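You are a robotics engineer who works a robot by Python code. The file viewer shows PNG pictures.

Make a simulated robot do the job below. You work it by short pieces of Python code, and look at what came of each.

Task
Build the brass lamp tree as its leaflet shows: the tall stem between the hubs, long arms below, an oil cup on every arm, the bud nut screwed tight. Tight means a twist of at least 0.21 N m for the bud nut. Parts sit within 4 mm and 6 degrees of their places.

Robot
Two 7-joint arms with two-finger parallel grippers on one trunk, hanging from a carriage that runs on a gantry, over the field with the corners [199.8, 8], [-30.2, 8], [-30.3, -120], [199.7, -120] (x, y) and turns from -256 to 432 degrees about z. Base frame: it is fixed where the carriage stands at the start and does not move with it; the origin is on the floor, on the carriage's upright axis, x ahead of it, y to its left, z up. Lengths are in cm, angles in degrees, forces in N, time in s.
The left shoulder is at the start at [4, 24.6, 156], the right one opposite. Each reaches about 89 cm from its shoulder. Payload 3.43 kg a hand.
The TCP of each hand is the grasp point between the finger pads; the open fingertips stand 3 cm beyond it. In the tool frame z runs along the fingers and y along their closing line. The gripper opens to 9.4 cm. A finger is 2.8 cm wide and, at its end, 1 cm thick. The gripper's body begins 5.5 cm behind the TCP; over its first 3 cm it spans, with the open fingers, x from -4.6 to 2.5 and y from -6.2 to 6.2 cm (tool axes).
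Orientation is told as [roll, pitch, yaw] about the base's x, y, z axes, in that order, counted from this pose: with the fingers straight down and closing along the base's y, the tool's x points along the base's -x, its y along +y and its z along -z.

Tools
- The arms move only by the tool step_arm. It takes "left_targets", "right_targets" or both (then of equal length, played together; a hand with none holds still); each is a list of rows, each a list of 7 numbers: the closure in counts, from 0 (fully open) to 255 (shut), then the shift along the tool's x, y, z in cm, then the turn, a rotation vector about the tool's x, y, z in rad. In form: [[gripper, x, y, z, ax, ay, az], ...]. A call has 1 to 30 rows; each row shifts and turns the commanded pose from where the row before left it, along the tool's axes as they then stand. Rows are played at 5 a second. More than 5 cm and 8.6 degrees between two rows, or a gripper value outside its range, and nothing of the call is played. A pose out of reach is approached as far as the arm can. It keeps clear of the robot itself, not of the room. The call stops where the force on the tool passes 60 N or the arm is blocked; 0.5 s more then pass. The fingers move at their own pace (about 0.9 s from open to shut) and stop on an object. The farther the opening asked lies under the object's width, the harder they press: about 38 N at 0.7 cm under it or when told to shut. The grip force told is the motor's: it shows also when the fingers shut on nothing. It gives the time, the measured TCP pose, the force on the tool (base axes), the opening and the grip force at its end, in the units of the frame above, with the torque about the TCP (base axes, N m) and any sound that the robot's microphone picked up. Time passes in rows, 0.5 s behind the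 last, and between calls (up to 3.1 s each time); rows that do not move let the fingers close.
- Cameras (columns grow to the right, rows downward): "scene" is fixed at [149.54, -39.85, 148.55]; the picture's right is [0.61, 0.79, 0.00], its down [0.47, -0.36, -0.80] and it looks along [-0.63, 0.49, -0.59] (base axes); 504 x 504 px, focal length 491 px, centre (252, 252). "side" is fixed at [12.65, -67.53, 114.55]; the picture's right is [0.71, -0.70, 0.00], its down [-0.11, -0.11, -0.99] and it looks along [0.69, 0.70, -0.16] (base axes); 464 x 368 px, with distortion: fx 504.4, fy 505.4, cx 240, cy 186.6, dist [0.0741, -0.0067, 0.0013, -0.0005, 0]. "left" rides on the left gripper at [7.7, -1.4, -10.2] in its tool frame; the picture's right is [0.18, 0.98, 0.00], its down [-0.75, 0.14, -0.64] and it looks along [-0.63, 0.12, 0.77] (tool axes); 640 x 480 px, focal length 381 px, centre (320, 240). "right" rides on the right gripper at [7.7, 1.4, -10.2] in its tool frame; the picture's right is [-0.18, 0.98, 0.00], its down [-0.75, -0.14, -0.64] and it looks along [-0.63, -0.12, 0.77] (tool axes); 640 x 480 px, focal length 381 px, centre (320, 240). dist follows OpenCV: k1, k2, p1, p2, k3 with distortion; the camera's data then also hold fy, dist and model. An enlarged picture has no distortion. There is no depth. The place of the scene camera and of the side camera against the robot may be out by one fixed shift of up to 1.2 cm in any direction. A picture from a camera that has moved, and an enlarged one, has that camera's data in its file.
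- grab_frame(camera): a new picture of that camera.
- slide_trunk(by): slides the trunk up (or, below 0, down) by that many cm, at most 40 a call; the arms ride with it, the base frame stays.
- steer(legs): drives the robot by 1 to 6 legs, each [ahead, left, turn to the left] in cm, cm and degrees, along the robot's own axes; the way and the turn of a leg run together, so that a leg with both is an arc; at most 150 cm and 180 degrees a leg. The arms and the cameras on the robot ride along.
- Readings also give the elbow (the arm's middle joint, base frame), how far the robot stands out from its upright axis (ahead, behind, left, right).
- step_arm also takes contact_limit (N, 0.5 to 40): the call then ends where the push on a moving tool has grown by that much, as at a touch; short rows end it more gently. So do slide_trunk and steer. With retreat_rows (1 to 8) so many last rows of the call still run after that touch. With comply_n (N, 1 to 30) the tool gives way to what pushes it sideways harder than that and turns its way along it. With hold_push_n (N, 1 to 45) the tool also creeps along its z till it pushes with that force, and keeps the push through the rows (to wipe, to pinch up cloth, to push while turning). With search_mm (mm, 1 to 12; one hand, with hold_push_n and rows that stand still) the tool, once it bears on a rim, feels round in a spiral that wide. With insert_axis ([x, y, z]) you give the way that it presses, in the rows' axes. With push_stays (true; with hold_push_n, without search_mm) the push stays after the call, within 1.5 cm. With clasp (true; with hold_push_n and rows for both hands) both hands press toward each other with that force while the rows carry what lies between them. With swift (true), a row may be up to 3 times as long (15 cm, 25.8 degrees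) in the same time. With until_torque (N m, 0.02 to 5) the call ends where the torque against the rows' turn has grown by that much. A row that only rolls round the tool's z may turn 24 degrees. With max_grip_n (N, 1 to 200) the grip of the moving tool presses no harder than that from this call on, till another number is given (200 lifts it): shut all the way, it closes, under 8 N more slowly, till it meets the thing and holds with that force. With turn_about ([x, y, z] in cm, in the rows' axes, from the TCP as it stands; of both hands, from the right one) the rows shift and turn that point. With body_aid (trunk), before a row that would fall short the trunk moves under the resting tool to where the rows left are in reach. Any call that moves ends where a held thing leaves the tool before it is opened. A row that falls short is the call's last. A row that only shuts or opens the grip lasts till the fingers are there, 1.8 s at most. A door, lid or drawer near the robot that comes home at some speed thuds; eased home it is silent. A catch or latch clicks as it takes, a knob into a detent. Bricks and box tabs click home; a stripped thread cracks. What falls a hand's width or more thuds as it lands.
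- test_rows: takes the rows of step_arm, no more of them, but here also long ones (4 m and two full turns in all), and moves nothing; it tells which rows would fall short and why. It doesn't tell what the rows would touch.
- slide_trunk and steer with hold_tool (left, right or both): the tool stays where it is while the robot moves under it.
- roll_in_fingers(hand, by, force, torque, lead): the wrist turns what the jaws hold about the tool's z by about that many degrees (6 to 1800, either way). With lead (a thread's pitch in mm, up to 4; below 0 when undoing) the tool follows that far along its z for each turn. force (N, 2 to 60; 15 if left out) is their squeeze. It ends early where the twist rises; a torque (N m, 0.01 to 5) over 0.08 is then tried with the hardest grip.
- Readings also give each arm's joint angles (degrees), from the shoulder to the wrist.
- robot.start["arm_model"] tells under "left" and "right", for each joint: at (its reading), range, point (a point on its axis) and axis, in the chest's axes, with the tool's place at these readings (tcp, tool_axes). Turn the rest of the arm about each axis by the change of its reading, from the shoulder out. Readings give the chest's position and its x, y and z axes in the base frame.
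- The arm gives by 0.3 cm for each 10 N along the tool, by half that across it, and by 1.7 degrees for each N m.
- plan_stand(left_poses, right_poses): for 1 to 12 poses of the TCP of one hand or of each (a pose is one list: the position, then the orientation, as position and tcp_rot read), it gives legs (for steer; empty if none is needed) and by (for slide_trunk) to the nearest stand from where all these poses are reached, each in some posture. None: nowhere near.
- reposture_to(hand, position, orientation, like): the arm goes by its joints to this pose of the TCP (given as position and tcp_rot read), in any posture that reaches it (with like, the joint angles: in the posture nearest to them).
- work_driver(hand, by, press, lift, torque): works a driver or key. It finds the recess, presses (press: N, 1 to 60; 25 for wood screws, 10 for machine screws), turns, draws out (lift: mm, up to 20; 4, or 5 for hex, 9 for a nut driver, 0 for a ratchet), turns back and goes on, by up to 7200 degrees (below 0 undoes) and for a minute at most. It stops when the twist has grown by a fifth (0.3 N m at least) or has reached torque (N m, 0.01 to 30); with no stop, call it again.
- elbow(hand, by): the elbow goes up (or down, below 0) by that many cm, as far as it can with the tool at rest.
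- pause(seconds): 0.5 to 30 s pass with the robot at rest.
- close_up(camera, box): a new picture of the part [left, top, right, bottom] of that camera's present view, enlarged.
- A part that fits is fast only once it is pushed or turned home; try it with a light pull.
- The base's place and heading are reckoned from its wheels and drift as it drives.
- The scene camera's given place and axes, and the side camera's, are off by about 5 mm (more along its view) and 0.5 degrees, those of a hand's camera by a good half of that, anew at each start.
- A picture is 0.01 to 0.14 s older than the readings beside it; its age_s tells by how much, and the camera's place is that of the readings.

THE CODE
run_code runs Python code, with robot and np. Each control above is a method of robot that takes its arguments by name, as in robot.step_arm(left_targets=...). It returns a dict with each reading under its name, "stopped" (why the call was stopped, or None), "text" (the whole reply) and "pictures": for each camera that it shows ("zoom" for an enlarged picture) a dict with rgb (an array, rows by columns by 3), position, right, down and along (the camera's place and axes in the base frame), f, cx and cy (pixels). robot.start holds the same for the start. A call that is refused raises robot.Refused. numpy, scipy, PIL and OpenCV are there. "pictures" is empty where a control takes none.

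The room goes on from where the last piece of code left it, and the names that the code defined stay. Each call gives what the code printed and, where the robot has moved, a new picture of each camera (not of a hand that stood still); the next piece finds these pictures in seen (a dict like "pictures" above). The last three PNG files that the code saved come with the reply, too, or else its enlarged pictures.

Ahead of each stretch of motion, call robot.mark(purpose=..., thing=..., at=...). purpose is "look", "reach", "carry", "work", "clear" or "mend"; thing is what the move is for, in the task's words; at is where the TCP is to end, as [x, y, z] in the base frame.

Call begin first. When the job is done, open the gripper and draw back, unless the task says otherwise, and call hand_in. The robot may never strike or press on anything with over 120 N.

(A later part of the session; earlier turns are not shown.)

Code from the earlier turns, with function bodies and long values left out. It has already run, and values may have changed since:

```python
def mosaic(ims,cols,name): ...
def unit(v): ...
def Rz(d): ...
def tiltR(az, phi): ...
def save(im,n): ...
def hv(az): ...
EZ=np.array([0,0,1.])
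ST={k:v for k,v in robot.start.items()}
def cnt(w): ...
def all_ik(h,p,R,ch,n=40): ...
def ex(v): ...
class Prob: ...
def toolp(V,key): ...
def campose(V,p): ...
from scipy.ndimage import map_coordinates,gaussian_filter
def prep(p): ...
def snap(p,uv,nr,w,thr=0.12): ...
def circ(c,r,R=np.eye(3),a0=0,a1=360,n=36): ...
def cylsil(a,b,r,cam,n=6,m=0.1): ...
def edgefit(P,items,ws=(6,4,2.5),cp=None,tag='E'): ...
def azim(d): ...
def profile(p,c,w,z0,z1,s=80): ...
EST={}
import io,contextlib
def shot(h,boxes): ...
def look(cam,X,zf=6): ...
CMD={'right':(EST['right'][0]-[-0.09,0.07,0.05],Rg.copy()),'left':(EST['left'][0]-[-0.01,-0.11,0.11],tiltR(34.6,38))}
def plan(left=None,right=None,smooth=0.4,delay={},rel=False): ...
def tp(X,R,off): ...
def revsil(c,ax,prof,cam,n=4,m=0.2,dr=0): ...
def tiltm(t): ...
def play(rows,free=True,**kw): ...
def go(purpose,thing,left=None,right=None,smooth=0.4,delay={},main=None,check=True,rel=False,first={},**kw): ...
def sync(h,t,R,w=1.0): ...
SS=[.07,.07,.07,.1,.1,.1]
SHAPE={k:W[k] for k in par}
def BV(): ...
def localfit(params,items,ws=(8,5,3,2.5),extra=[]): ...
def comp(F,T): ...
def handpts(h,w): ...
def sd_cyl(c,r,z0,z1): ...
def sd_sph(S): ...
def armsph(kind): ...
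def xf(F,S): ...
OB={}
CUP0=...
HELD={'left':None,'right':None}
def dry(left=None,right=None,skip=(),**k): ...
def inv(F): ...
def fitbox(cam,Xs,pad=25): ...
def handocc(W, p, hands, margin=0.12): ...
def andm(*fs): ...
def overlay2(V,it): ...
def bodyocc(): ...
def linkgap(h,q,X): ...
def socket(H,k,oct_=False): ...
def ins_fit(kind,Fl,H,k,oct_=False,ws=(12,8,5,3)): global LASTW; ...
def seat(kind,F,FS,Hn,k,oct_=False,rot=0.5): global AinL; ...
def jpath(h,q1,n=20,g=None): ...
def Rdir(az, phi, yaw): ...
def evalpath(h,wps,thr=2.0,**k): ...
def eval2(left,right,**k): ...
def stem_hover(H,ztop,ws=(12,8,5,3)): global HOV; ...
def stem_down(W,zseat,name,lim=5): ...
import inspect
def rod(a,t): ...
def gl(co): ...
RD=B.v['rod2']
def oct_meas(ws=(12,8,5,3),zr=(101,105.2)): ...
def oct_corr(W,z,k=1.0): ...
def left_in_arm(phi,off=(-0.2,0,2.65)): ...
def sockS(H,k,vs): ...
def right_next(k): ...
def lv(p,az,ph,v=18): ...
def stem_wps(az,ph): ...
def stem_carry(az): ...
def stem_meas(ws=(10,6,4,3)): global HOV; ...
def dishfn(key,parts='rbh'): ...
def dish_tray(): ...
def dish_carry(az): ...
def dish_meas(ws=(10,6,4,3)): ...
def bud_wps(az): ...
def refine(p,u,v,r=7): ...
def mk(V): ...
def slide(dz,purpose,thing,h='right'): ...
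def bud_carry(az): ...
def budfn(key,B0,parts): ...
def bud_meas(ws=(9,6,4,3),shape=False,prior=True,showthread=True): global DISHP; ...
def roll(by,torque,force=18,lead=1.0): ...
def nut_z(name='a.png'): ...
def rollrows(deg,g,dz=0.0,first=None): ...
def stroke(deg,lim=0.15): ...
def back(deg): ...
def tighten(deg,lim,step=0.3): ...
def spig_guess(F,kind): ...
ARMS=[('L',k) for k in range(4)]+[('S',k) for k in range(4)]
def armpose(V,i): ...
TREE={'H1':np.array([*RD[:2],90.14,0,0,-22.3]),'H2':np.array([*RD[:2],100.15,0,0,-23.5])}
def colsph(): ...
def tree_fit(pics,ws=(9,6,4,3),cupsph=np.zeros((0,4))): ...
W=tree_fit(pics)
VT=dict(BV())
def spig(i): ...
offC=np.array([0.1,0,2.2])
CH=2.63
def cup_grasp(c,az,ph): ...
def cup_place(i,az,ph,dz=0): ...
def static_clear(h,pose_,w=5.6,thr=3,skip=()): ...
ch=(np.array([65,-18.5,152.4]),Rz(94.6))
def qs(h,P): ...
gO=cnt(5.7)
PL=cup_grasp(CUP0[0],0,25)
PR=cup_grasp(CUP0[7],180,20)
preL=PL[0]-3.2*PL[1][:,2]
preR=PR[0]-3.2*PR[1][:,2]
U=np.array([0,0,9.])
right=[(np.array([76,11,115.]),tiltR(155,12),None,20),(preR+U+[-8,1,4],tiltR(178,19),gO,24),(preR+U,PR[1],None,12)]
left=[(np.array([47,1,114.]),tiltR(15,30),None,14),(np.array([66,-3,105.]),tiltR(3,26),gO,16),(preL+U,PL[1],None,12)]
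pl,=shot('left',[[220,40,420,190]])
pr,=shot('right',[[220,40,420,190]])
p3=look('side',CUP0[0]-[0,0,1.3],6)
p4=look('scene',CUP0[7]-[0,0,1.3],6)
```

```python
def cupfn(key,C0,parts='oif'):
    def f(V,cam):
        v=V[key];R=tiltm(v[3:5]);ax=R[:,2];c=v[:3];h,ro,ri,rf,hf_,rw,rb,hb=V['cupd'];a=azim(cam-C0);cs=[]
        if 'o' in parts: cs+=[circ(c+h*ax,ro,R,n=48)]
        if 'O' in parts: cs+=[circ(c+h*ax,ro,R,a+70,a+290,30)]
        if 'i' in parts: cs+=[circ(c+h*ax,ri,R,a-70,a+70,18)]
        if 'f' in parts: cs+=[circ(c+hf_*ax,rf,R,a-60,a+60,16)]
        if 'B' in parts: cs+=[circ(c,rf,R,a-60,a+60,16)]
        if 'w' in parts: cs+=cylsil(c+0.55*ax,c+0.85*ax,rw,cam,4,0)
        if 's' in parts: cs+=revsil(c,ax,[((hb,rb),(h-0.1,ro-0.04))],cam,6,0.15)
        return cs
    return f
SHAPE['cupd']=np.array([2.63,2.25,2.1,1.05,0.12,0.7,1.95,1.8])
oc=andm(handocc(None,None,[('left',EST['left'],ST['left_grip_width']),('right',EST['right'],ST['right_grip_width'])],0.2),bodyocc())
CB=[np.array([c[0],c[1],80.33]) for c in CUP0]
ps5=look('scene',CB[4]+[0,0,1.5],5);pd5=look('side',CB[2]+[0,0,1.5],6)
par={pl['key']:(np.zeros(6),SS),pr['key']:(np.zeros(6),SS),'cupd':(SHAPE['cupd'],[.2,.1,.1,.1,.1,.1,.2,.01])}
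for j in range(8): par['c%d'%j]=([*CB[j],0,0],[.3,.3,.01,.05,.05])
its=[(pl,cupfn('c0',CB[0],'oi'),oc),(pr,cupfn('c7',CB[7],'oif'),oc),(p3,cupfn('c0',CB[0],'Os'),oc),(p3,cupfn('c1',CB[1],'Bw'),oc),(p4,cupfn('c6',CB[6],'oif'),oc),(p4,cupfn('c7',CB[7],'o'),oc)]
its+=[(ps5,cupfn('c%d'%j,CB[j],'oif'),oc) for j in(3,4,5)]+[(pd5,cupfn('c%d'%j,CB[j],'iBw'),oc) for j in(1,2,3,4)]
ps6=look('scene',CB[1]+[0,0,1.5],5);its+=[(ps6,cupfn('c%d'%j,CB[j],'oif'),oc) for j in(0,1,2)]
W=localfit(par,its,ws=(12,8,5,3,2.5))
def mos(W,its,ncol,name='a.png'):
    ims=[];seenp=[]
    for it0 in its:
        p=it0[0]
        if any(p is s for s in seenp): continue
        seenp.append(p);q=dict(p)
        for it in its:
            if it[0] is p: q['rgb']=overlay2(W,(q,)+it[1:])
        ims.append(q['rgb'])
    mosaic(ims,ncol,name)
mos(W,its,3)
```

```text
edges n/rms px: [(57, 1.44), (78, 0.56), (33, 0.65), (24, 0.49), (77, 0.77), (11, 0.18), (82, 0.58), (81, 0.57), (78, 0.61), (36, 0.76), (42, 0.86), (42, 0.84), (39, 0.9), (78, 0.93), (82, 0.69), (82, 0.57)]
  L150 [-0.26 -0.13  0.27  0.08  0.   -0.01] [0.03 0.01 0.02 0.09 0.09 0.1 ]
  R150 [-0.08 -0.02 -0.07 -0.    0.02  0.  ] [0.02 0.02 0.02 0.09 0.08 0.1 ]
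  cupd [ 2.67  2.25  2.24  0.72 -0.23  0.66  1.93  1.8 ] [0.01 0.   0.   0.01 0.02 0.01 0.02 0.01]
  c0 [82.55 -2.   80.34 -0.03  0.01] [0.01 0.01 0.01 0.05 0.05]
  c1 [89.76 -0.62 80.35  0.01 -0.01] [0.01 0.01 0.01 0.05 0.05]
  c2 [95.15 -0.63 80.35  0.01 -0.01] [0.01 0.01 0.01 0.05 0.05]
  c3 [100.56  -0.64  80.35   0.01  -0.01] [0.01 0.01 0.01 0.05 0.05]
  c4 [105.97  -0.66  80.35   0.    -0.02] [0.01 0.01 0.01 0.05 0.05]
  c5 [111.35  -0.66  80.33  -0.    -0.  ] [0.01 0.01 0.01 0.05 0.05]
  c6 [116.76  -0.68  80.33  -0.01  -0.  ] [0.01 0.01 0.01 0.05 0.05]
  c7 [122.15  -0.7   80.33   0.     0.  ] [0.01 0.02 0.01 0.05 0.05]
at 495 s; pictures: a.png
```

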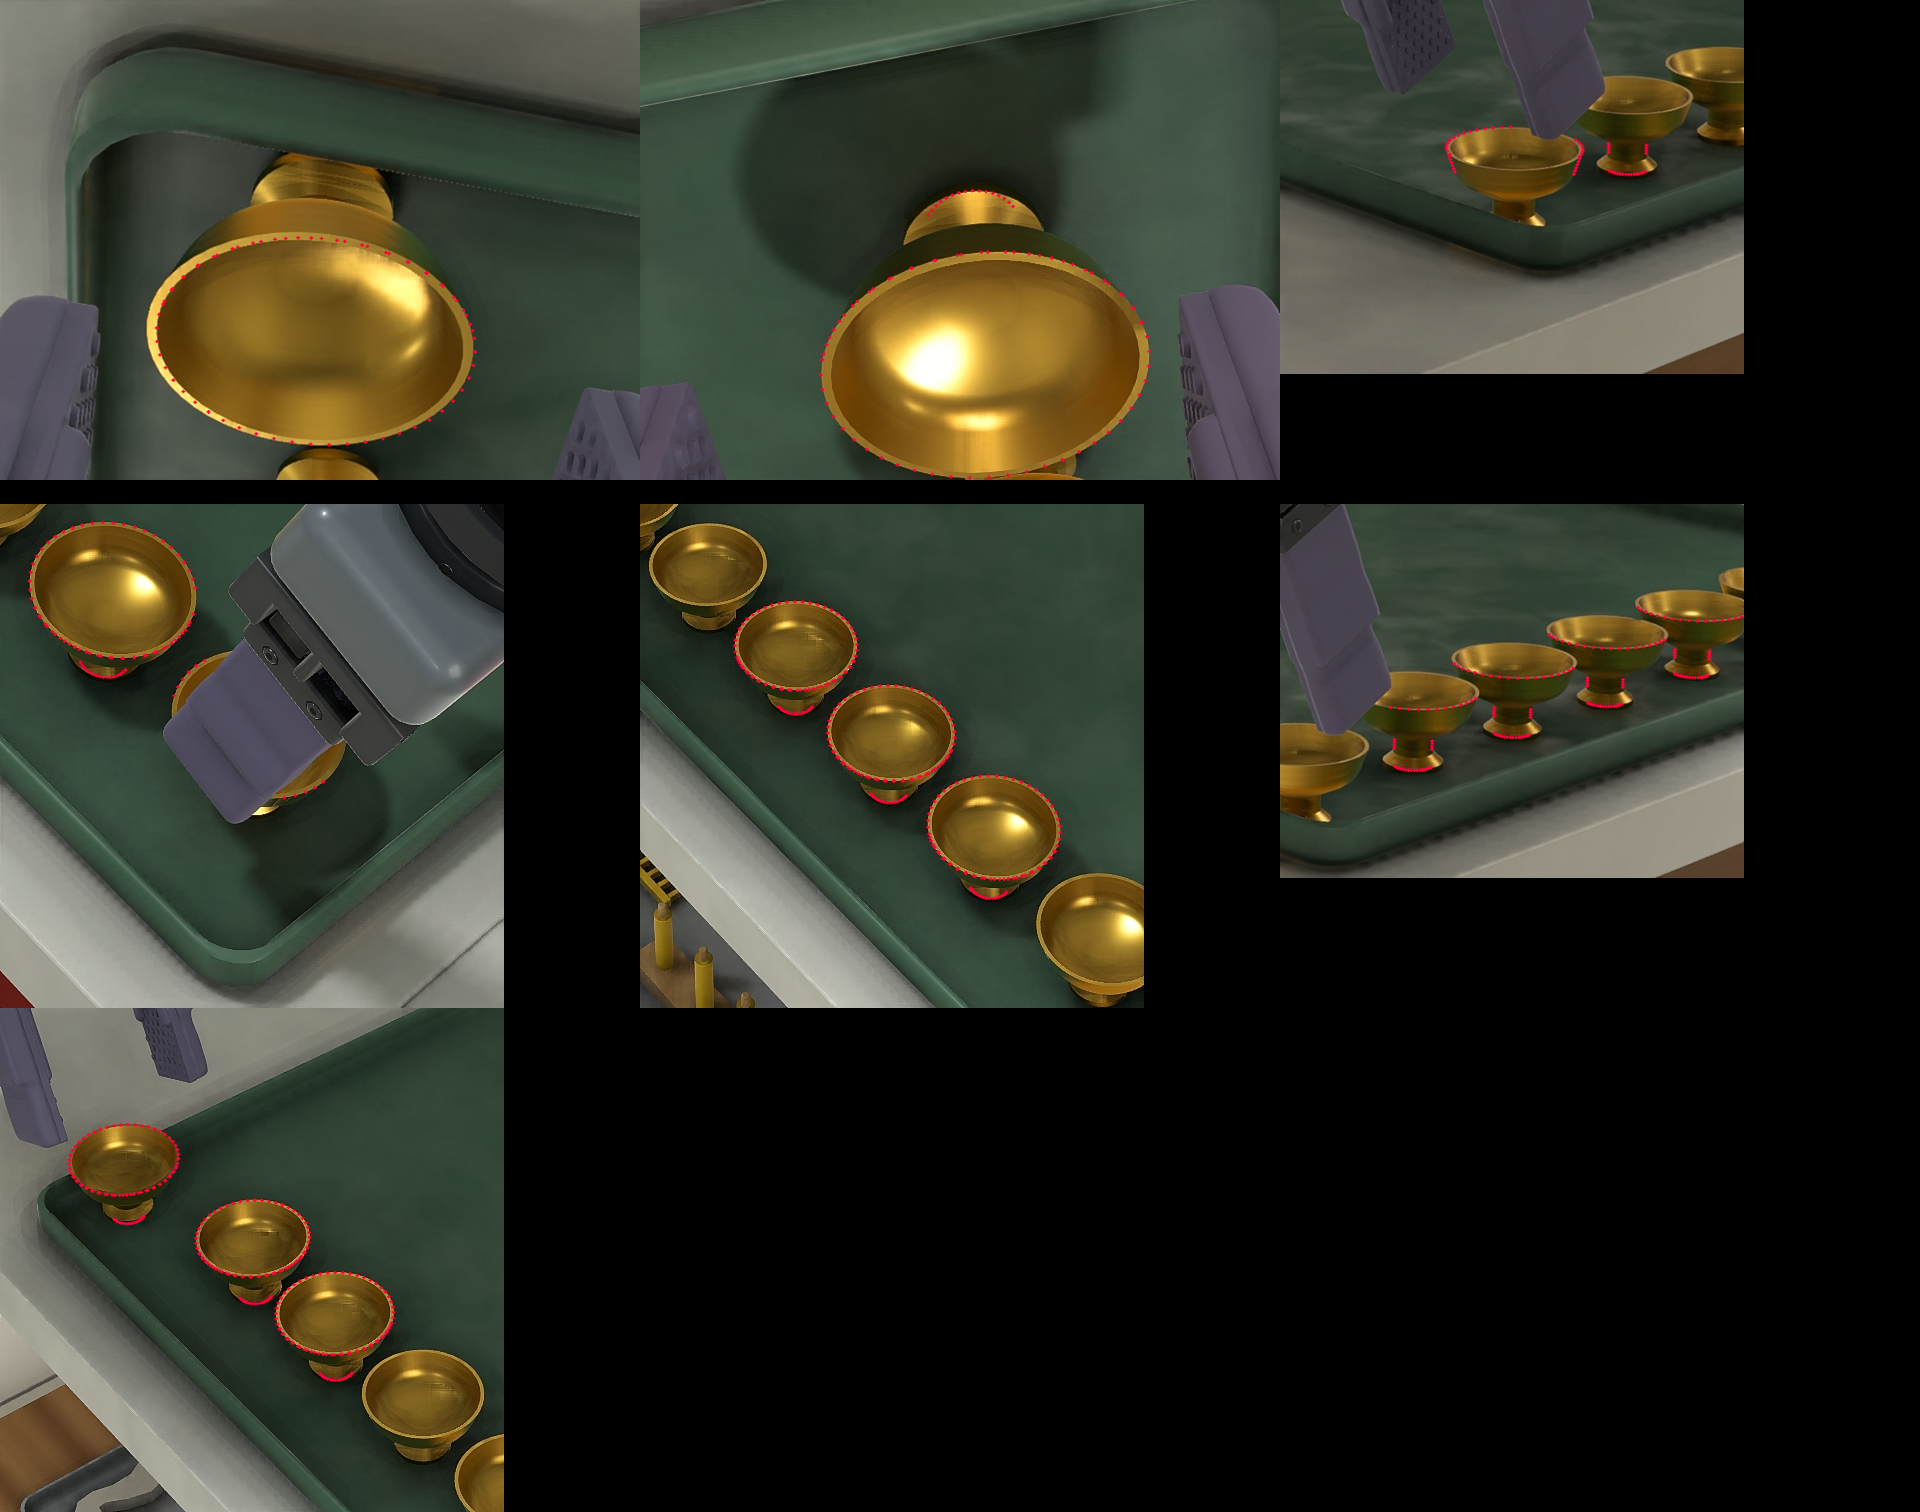

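```python
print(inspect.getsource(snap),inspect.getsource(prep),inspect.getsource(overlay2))
def brass(p):
    q={k:v for k,v in p.items() if not k.startswith('_')};f=gaussian_filter(p['rgb'].astype(float),(0.8,0.8,0))
    s=np.clip((f[...,0]-f[...,2])/(f[...,0]+f[...,2]+25),0,0.42)/0.42;q['rgb']=np.repeat((40+s*200).astype(np.uint8)[...,None],3,2);q['orig']=p['rgb'];return q
mosaic([brass(p)['rgb'] for p in(pl,pr,pd5,ps5)],2,'a.png')
q=profile(pd5,W['c2'][:2],2.8,80,83.4,120);save(q if isinstance(q,np.ndarray) else q['rgb'],'b.png')
```

```text
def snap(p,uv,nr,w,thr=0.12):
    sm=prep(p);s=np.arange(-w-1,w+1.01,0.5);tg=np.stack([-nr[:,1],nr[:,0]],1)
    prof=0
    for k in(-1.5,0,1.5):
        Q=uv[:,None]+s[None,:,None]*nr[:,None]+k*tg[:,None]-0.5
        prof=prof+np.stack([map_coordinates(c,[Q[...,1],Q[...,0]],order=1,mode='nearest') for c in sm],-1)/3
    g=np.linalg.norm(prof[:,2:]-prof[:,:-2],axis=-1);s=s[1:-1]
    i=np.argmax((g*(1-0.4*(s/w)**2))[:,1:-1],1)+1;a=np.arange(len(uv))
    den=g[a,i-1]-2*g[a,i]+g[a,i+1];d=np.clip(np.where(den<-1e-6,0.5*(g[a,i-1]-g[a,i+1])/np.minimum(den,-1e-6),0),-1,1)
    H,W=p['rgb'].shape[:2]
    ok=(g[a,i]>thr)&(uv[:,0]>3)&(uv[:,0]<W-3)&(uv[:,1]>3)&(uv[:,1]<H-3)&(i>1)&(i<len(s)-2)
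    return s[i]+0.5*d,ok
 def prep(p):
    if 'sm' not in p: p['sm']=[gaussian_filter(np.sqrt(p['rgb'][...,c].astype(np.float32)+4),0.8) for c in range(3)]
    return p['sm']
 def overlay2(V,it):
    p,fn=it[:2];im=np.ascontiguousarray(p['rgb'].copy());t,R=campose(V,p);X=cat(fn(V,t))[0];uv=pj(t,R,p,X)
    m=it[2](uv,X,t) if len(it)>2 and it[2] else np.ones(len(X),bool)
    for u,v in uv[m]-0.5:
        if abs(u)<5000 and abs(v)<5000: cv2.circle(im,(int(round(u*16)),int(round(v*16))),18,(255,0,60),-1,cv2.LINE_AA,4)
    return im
at 495 s; pictures: a.png, b.png
```

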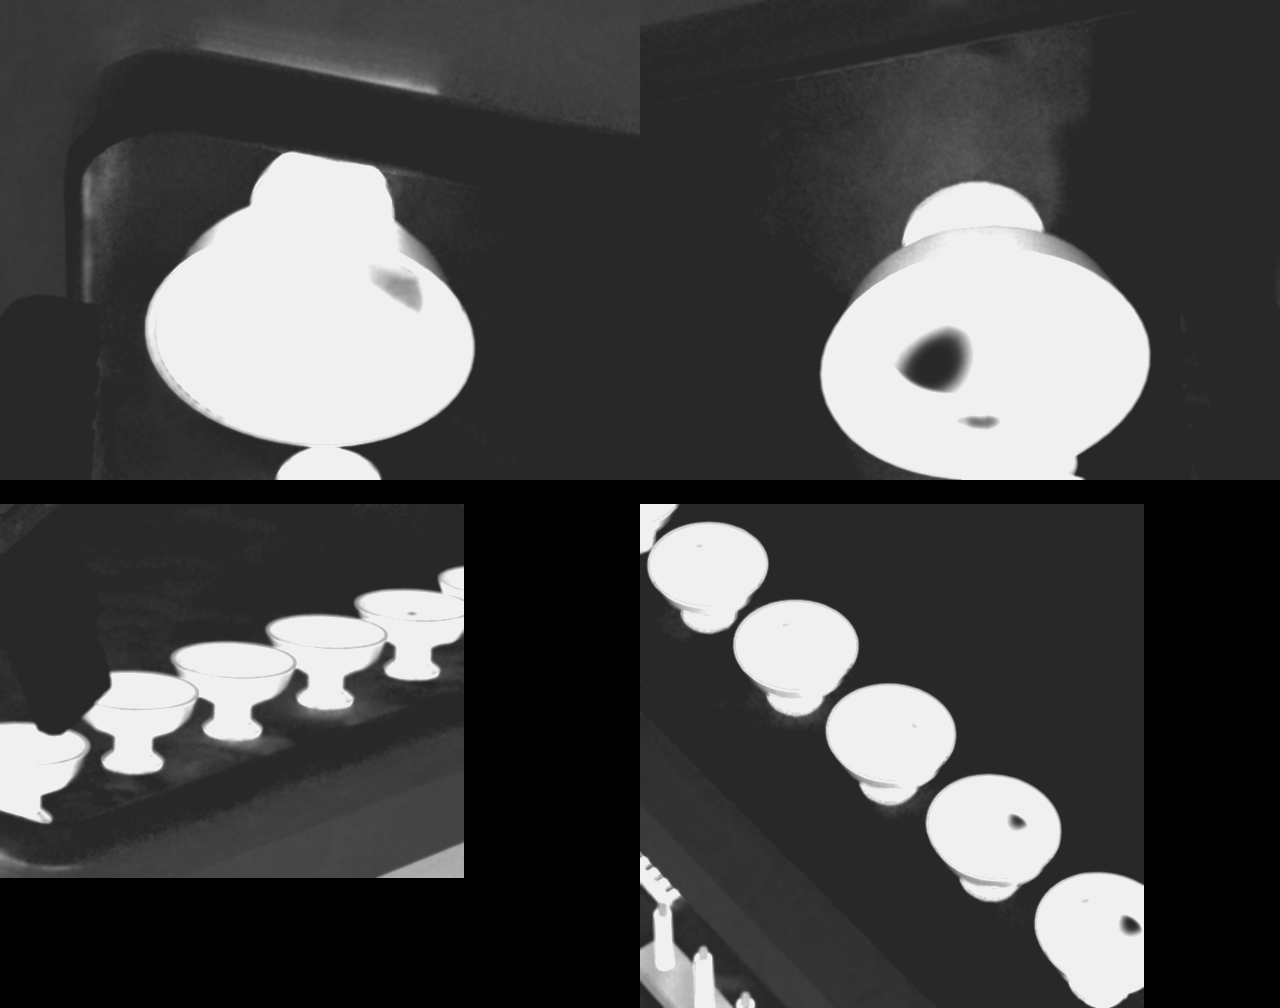

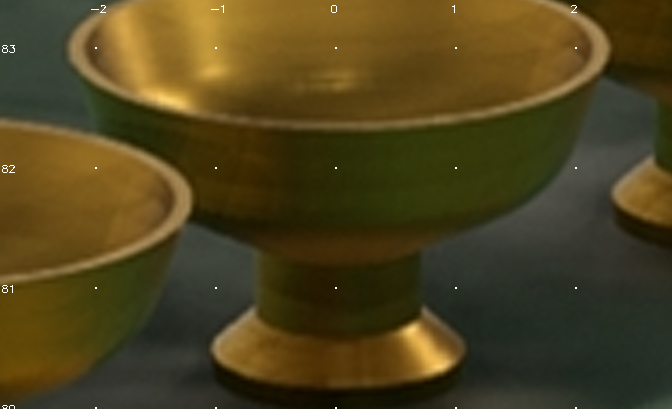

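```python
def brass(p):
    q={k:v for k,v in p.items() if k!='sm'};f=gaussian_filter(p['rgb'].astype(float),(0.5,0.5,0))
    s=np.clip((f[...,0]-f[...,2])/(f[...,0]+f[...,2]+25),0.05,0.55)/0.55;q['rgb']=np.repeat((((s*12)+2)**2).astype(np.uint8)[...,None],3,2);q['orig']=p;return q
def mos(W,its,ncol,name='a.png'):
    ims=[];seenp=[];og=lambda p:p.get('orig',p)
    for it0 in its:
        p=og(it0[0])
        if any(p is s for s in seenp): continue
        seenp.append(p);q=dict(p)
        for it in its:
            if og(it[0]) is p: q['rgb']=overlay2(W,(q,)+it[1:])
        ims.append(q['rgb'])
    mosaic(ims,ncol,name)
def cupfn(key,C0,parts):
    def f(V,cam):
        v=V[key];R=tiltm(v[3:5]);ax=R[:,2];c=v[:3];h,ro,ri,rf,hf_,rw,rb,hb=V['cupd'];a=azim(cam-C0);cs=[]
        if 'o' in parts: cs+=[circ(c+h*ax,ro,R,n=48)]
        if 'O' in parts: cs+=[circ(c+h*ax,ro,R,a+72,a+288,30)]
        if 'f' in parts: cs+=[circ(c+hf_*ax,rf,R,a-65,a+65,16)]
        if 'B' in parts: cs+=[circ(c,rf,R,a-65,a+65,16)]
        if 'w' in parts: cs+=cylsil(c+0.55*ax,c+0.85*ax,rw,cam,4,0)
        if 's' in parts: cs+=revsil(c,ax,[((hb,rb),(h-0.1,ro-0.04))],cam,6,0.15)
        return cs
    return f
SHAPE['cupd']=np.array([2.66,2.25,2.12,1.06,0.15,0.68,1.93,1.8]);CH=2.66
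CB=[np.array([*W['c%d'%j][:2],80.33]) for j in range(8)]
for j in range(8): OB['cup%d'%j]=sd_cyl(CB[j][:2],2.25,80,83.0)
def twofit(par,coarse,fine,extra=[],ws=(14,9,5),ws2=(3,2.5)):
    with contextlib.redirect_stdout(io.StringIO()): W=localfit(par,coarse,ws=ws,extra=extra)
    P=Prob();base=BV()
    for k,a in par.items(): P.add(k,*a);P.v[k]=np.array(W[k],float)
    class M(dict):
        def __init__(s,V): s.V=V
        def __getitem__(s,k): return s.V[k] if k in par else base[k]
    its=[(it[0],(lambda V,c,f=it[1]:f(M(V),c)))+tuple(it[2:]) for it in fine]
    for n,g in extra: P.res.append((n,lambda V,g=g:g(M(V))))
    edgefit(P,its,ws2,lambda V,p:campose(M(V),p));out=dict(base);out.update(P.v)
    for k in par: print(' ',k,P.v[k],P.sd[k])
    return out
def handmask(m=0.2): return andm(handocc(None,None,[('left',EST['left'],ST['left_grip_width']),('right',EST['right'],ST['right_grip_width'])],m),bodyocc())
def cup_tray(h,j,name='a.png',held=False):
    p,=shot(h,[fitbox(h,[CB[j]+2.5*hv(a)+[0,0,2.66] for a in range(0,360,45)]+[CB[j]+1.3*hv(a) for a in range(0,360,90)],12)]);k=p['key'];oc=handmask();pb=brass(p)
    foot=andm(oc,lambda uv,X,t:(X[:,2]>81)|(j>0))
    co=[(pb,cupfn('c',CB[j],'OB'),foot)];fi=[(p,cupfn('c',CB[j],'of'),foot)]
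    W=twofit({k:(np.zeros(6),SS),'c':([*CB[j],0,0],[.1,.1,.01,.5,.5] if held else [.02,.02,.01,.03,.03])},co,fi)
    mos(W,fi,1,name);EST[h]=toolp(W,k);Cin=comp(inv(EST[h]),(W['c'][:3],tiltm(W['c'][3:5])));print(h,'rim centre in tool',Cin[0]+CH*Cin[1][:,2],'est-cmd',EST[h][0]-CMD[h][0]);return Cin
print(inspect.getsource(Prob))
cup_tray('left',0,'a.png');cup_tray('right',7,'b.png')
offC=np.array([0.1,0,2.25])
PL=cup_grasp(CB[0],0,25);PR=cup_grasp(CB[7],180,20)
dry(left=[(*PL,None,4)],right=[(*PR,None,4)],rel=True)
```

```text
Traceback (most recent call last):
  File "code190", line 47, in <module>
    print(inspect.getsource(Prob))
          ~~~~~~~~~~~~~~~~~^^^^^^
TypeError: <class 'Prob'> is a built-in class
at 495 s; pictures: none, as the robot has not moved
```

```python
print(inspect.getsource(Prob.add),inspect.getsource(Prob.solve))
cup_tray('left',0,'a.png');cup_tray('right',7,'b.png')
offC=np.array([0.1,0,2.25])
PL=cup_grasp(CB[0],0,25);PR=cup_grasp(CB[7],180,20)
dry(left=[(*PL,None,4)],right=[(*PR,None,4)],rel=True)
```

```text
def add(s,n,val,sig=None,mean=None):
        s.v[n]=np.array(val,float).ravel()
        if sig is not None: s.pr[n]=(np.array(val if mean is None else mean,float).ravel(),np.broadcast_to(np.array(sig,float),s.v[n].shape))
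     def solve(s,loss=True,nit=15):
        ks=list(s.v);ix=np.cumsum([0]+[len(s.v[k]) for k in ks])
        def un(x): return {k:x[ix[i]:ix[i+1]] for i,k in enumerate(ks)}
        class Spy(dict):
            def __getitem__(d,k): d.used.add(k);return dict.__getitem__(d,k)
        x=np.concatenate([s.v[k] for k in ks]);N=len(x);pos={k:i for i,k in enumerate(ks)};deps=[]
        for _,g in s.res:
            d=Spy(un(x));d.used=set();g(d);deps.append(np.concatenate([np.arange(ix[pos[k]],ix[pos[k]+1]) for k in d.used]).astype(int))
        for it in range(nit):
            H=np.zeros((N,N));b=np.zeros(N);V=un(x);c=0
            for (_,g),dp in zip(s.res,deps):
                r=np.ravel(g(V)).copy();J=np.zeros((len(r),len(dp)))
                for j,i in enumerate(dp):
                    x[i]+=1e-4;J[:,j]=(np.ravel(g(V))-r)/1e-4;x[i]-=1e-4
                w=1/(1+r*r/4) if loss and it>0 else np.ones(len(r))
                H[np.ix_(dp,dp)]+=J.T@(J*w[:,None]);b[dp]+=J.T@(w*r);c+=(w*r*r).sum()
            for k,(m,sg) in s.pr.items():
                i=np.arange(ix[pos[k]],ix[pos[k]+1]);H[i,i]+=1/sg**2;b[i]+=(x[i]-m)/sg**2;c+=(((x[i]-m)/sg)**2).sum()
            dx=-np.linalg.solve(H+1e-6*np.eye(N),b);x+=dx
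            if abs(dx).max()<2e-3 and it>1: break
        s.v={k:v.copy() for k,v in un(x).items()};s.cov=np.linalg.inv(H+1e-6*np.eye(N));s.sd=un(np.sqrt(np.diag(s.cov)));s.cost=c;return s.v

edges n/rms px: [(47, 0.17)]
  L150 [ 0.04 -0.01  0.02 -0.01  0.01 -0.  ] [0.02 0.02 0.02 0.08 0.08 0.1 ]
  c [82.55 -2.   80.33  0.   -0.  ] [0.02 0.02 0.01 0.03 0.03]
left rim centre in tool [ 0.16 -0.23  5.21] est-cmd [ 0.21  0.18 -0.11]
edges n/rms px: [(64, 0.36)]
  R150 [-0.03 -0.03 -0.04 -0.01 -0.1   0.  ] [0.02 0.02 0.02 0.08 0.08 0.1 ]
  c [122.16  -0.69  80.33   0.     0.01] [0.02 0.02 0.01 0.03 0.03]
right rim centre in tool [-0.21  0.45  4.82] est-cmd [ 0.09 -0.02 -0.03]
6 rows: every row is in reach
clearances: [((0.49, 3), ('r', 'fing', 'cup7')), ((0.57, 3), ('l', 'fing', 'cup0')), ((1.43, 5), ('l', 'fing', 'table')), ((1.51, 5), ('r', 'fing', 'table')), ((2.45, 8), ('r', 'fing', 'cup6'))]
at 495 s; pictures: scene, side, a.png, b.png
```

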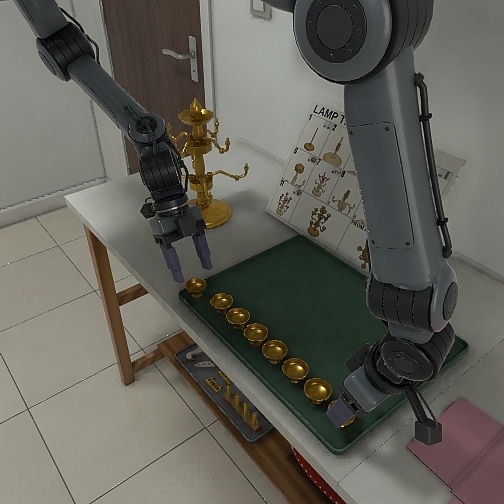

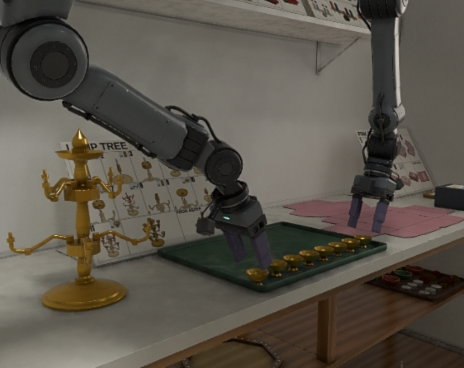

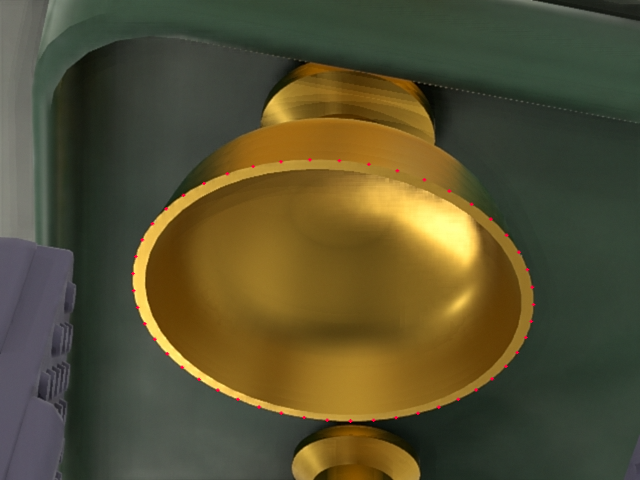

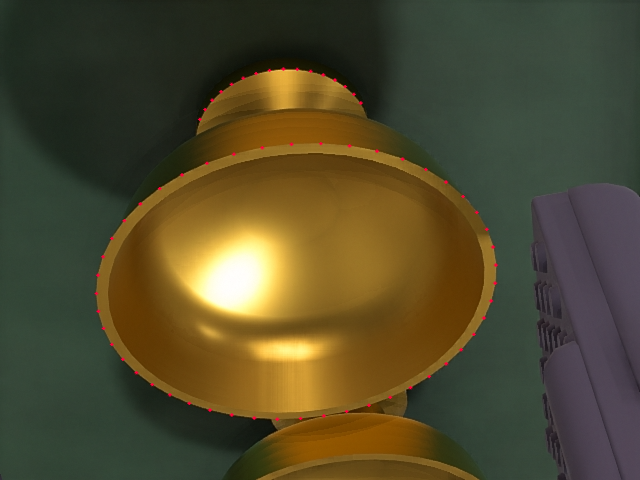

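```python
def near(P): return [(P[0]-1.7*P[1][:,2],P[1],None,4),(P[0],P[1],None,4)]
for h in('left','right'): sync(h,EST[h][0],CMD[h][1],1.0)
r=go('reach','oil cup',left=near(PL),right=near(PR),rel=True)
r=play({'left':[[255,0,0,0,0,0,0]],'right':[[255,0,0,0,0,0,0]]},max_grip_n=13)
CIN={'left':cup_tray('left',0,'a.png',True),'right':cup_tray('right',7,'b.png',True)}
```

```text
6 rows: every row is in reach
t 496.5 stopped: None chest [64.86, -18.46, 152.49]
left [81.49, -1.91, 85.31] [0.1, -24.9, -0.1] F [0.0, 1.0, 0.2] T [0.0, 0.02, -0.01] w 5.73 0.1 q [20.2, -1.2, -95.8, 64.9, -21.9, -35.8, 23.3] el [42.89, -4.99, 120.55]
right [122.71, -0.75, 85.15] [-0.2, -20.4, -179.8] F [0.0, -0.2, 0.4] T [0.02, -0.01, -0.01] w 5.76 0.0 q [25.5, 66.0, -118.2, 54.9, 7.3, 33.2, 18.3] el [118.43, -4.63, 137.41]
  > left joints allow a turn about the tool's z of: [250.0, -120.0]
  > right joints allow a turn about the tool's z of: [360.0, -210.0]
 est-cmd left [-0.24  0.1   0.15] [ 0.16  0.42 -0.12]
 est-cmd right [-0.07 -0.01  0.03] [0.2  0.34 0.11]
t 498.3 stopped: None chest [64.86, -18.46, 152.49]
left [81.54, -1.98, 85.02] [0.1, -24.9, 0.2] F [-0.4, 1.0, 0.5] T [0.0, 0.0, 0.03] w 4.36 10.9 q [20.1, -1.2, -95.8, 64.8, -21.6, -35.8, 23.3] el [42.97, -4.95, 120.58]
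right [122.74, -0.78, 85.15] [0.0, -20.2, -179.8] F [-0.6, -1.2, -0.4] T [-0.01, 0.01, -0.03] w 4.29 11.2 q [25.8, 66.1, -118.4, 55.2, 6.8, 32.8, 18.2] el [118.4, -4.53, 137.39]
  > left joints allow a turn about the tool's z of: [250.0, -120.0]
  > right joints allow a turn about the tool's z of: [360.0, -210.0]
 est-cmd left [-0.18  0.05 -0.07] [0.19 0.41 0.22]
 est-cmd right [-0.09 -0.    0.01] [0.02 0.06 0.14]
edges n/rms px: [(33, 0.13)]
  L152 [ 0.03 -0.02  0.   -0.   -0.   -0.  ] [0.06 0.06 0.02 0.1  0.1  0.1 ]
  c [82.49 -1.97 80.33  0.04 -0.03] [0.06 0.06 0.01 0.15 0.18]
left rim centre in tool [-0.01 -0.    2.23] est-cmd [-0.15  0.03 -0.06]
edges n/rms px: [(47, 0.2)]
  R152 [ 0.01  0.   -0.09 -0.   -0.01 -0.  ] [0.06 0.06 0.02 0.1  0.1  0.1 ]
  c [122.13  -0.7   80.33   0.01   0.24] [0.06 0.06 0.01 0.16 0.13]
right rim centre in tool [ 0.15 -0.    2.16] est-cmd [-0.08 -0.   -0.08]
at 498 s; pictures: scene, right, left, side, a.png, b.png
```

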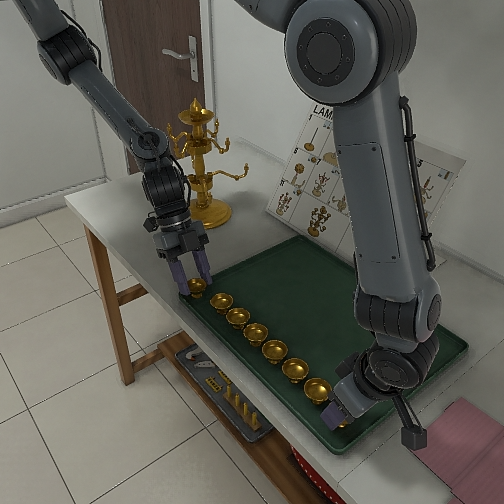

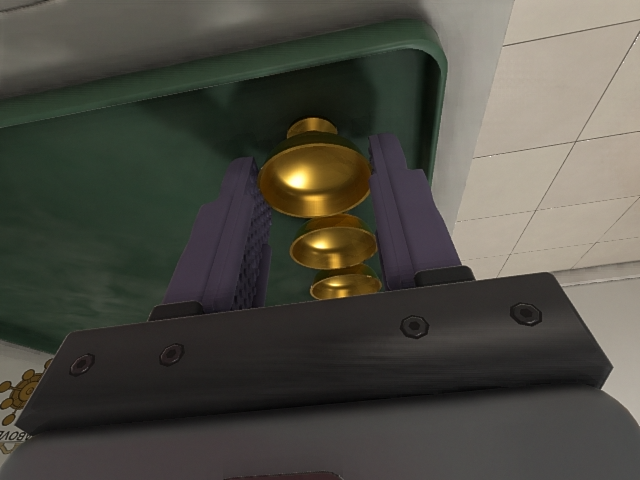

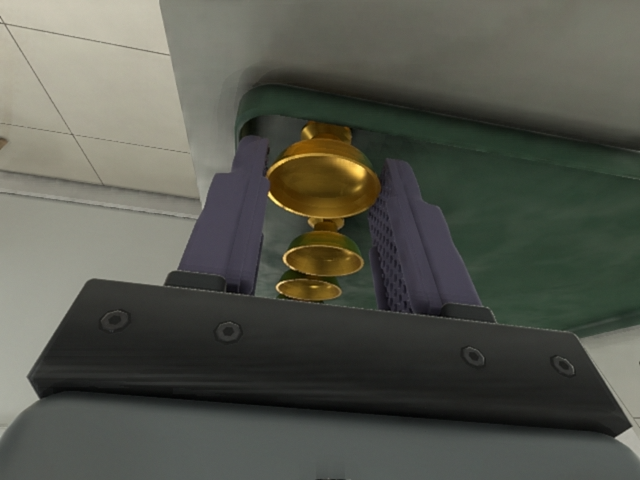

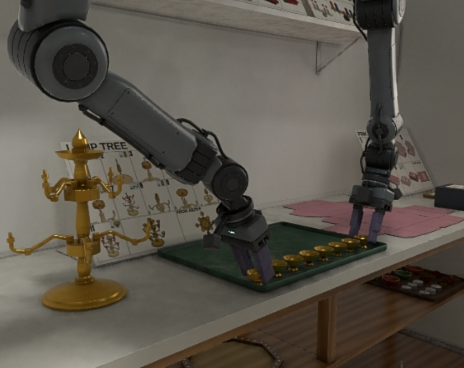

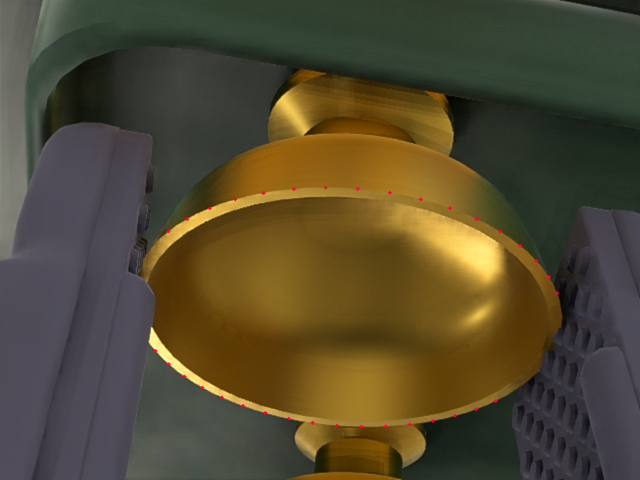

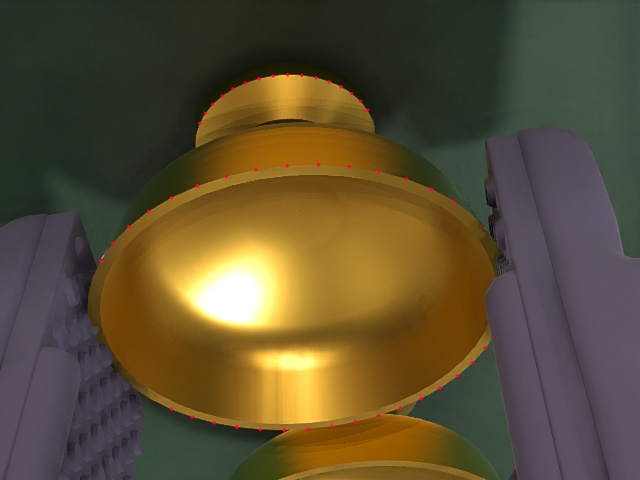

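```python
CUPSPH=np.array([[*(2.0*hv(a))[:2],2.35,0.33] for a in range(0,360,30)]+[[*(1.3*hv(a))[:2],1.6,0.5] for a in range(0,360,45)]+[[*(0.8*hv(a))[:2],0.25,0.27] for a in range(0,360,45)])
AZP={'left':0,'right':180}
def cup_hover(h,i,az,dz=1.85):
    s,Rs=spig(i);Rt=ex(np.degrees(np.cross(EZ,Rs[:,2])));return comp((s+dz*Rs[:,2],Rt@Rz(az-AZP[h])),inv(CIN[h]))
def cup_via(h,X,az,v=20):
    q=comp((np.array(X,float),Rz(az-AZP[h])),inv(CIN[h]));return (q[0],q[1],None,v)
def cup_carry(h,i,az,vias,out=None):
    pc_,Rc=CMD[h];hov=cup_hover(h,i,az);o=unit((spig(i)[0]-[*RD[:2],0])*[1,1,0]) if out is None else out
    return [(pc_+[0,0,1.2],Rc,None,6),(pc_+[0,0,5.5],Rc,None,12)]+vias+[(hov[0]+1.5*o+[0,0,2.0],hov[1],None,15),(hov[0],hov[1],None,5)]
for h,j in(('left',0),('right',7)): HELD[h]=xf(CIN[h],CUPSPH);OB.pop('cup%d'%j)
left=cup_carry('left',2,-15,[cup_via('left',[62,-4,95],0),cup_via('left',[43,2,97],-5),cup_via('left',[40,15,97],-12)])
for az in(200,210):
    right=cup_carry('right',1,az,[cup_via('right',[95,14,94],190,24),cup_via('right',[72,29,96.5],az-3)])
    print(az,len(plan(right=right,smooth=0.6)[0]['right']),len(plan(left=left,smooth=0.6)[0]['left']));dry(left,right,smooth=0.6,skip=('table',))
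    P=cup_place(1,az,20);print(static_clear('right',P,skip=('arm1',)))
```

```text
200 26 26
26 rows: every row is in reach
clearances: [((0.88, 0), ('r', 'held', 'cup6')), ((0.93, 25), ('l', 'held', 'arm2')), ((0.93, 25), ('r', 'held', 'arm1')), ((2.02, 0), ('r', 'fing', 'cup6'))]
[]
210 26 26
26 rows: every row is in reach
clearances: [((0.88, 0), ('r', 'held', 'cup6')), ((0.93, 25), ('l', 'held', 'arm2')), ((0.93, 25), ('r', 'held', 'arm1')), ((2.02, 0), ('r', 'fing', 'cup6'))]
[]
at 498 s; pictures: scene, side
```

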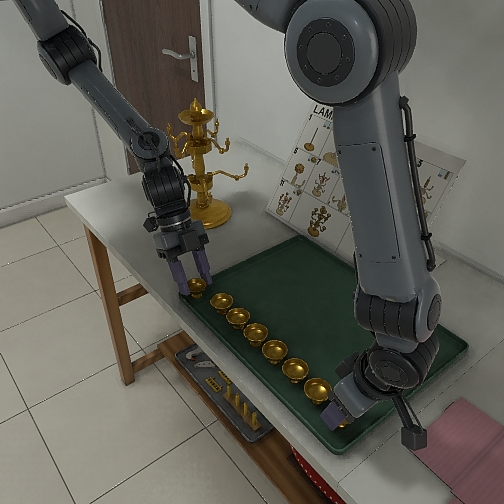

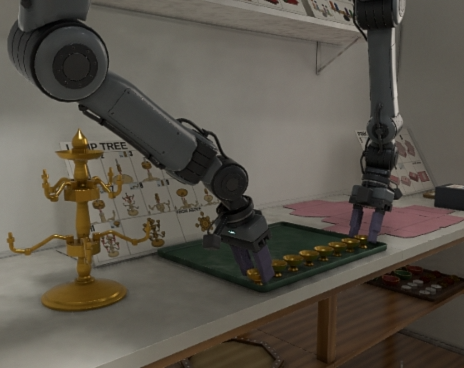

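```python
right=cup_carry('right',1,205,[cup_via('right',[95,14,94],190,24),cup_via('right',[72,29,96.5],202)])
r=go('carry','oil cup',left=left,right=right,smooth=0.6)
ims=[]
for h,i in(('left',2),('right',1)):
    s,Rs=spig(i);Fc=comp(EST[h],CIN[h]);print(h,Fc[0]-s)
    p,=shot(h,[fitbox(h,[Fc[0]+2.5*hv(a)+[0,0,2.66] for a in range(0,360,45)]+[s-[0,0,1.6]+0.7*hv(a) for a in range(0,360,90)],8)])
    ims+=[p['rgb'],look('side',s+[0,0,2],6)['rgb'],look('scene',s+[0,0,2],6)['rgb']]
mosaic(ims,3,'a.png')
```

```text
26 rows: every row is in reach
t 504.0 stopped: None chest [65.08, -18.39, 152.55]
left [44.15, 21.99, 98.79] [0.4, -26.8, -14.6] F [0.3, 0.3, -0.9] T [-0.04, 0.04, -0.01] w 4.36 11.1 q [48.7, 40.9, -80.3, 81.2, -59.5, -0.3, 11.0] el [18.61, 3.04, 134.61]
right [61.52, 28.29, 98.74] [1.5, -21.8, -155.1] F [-0.7, -0.7, -0.7] T [0.02, 0.01, 0.03] w 4.29 10.7 q [66.1, 10.9, -106.2, 62.3, -50.9, 8.0, 31.0] el [90.43, 18.35, 137.93]
  > left joints allow a turn about the tool's z of: [210.0, -170.0]
  > right joints allow a turn about the tool's z of: [210.0, -230.0]
 est-cmd left [-0.15 -0.04  0.33] [0.07 0.4  0.24]
 est-cmd right [-0.09 -0.14  0.19] [0.3  0.11 0.26]
left [-0.26 -0.02  2.17]
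right [-0.06 -0.05  2.04]
at 504 s; pictures: scene, right, left, side, a.png
```

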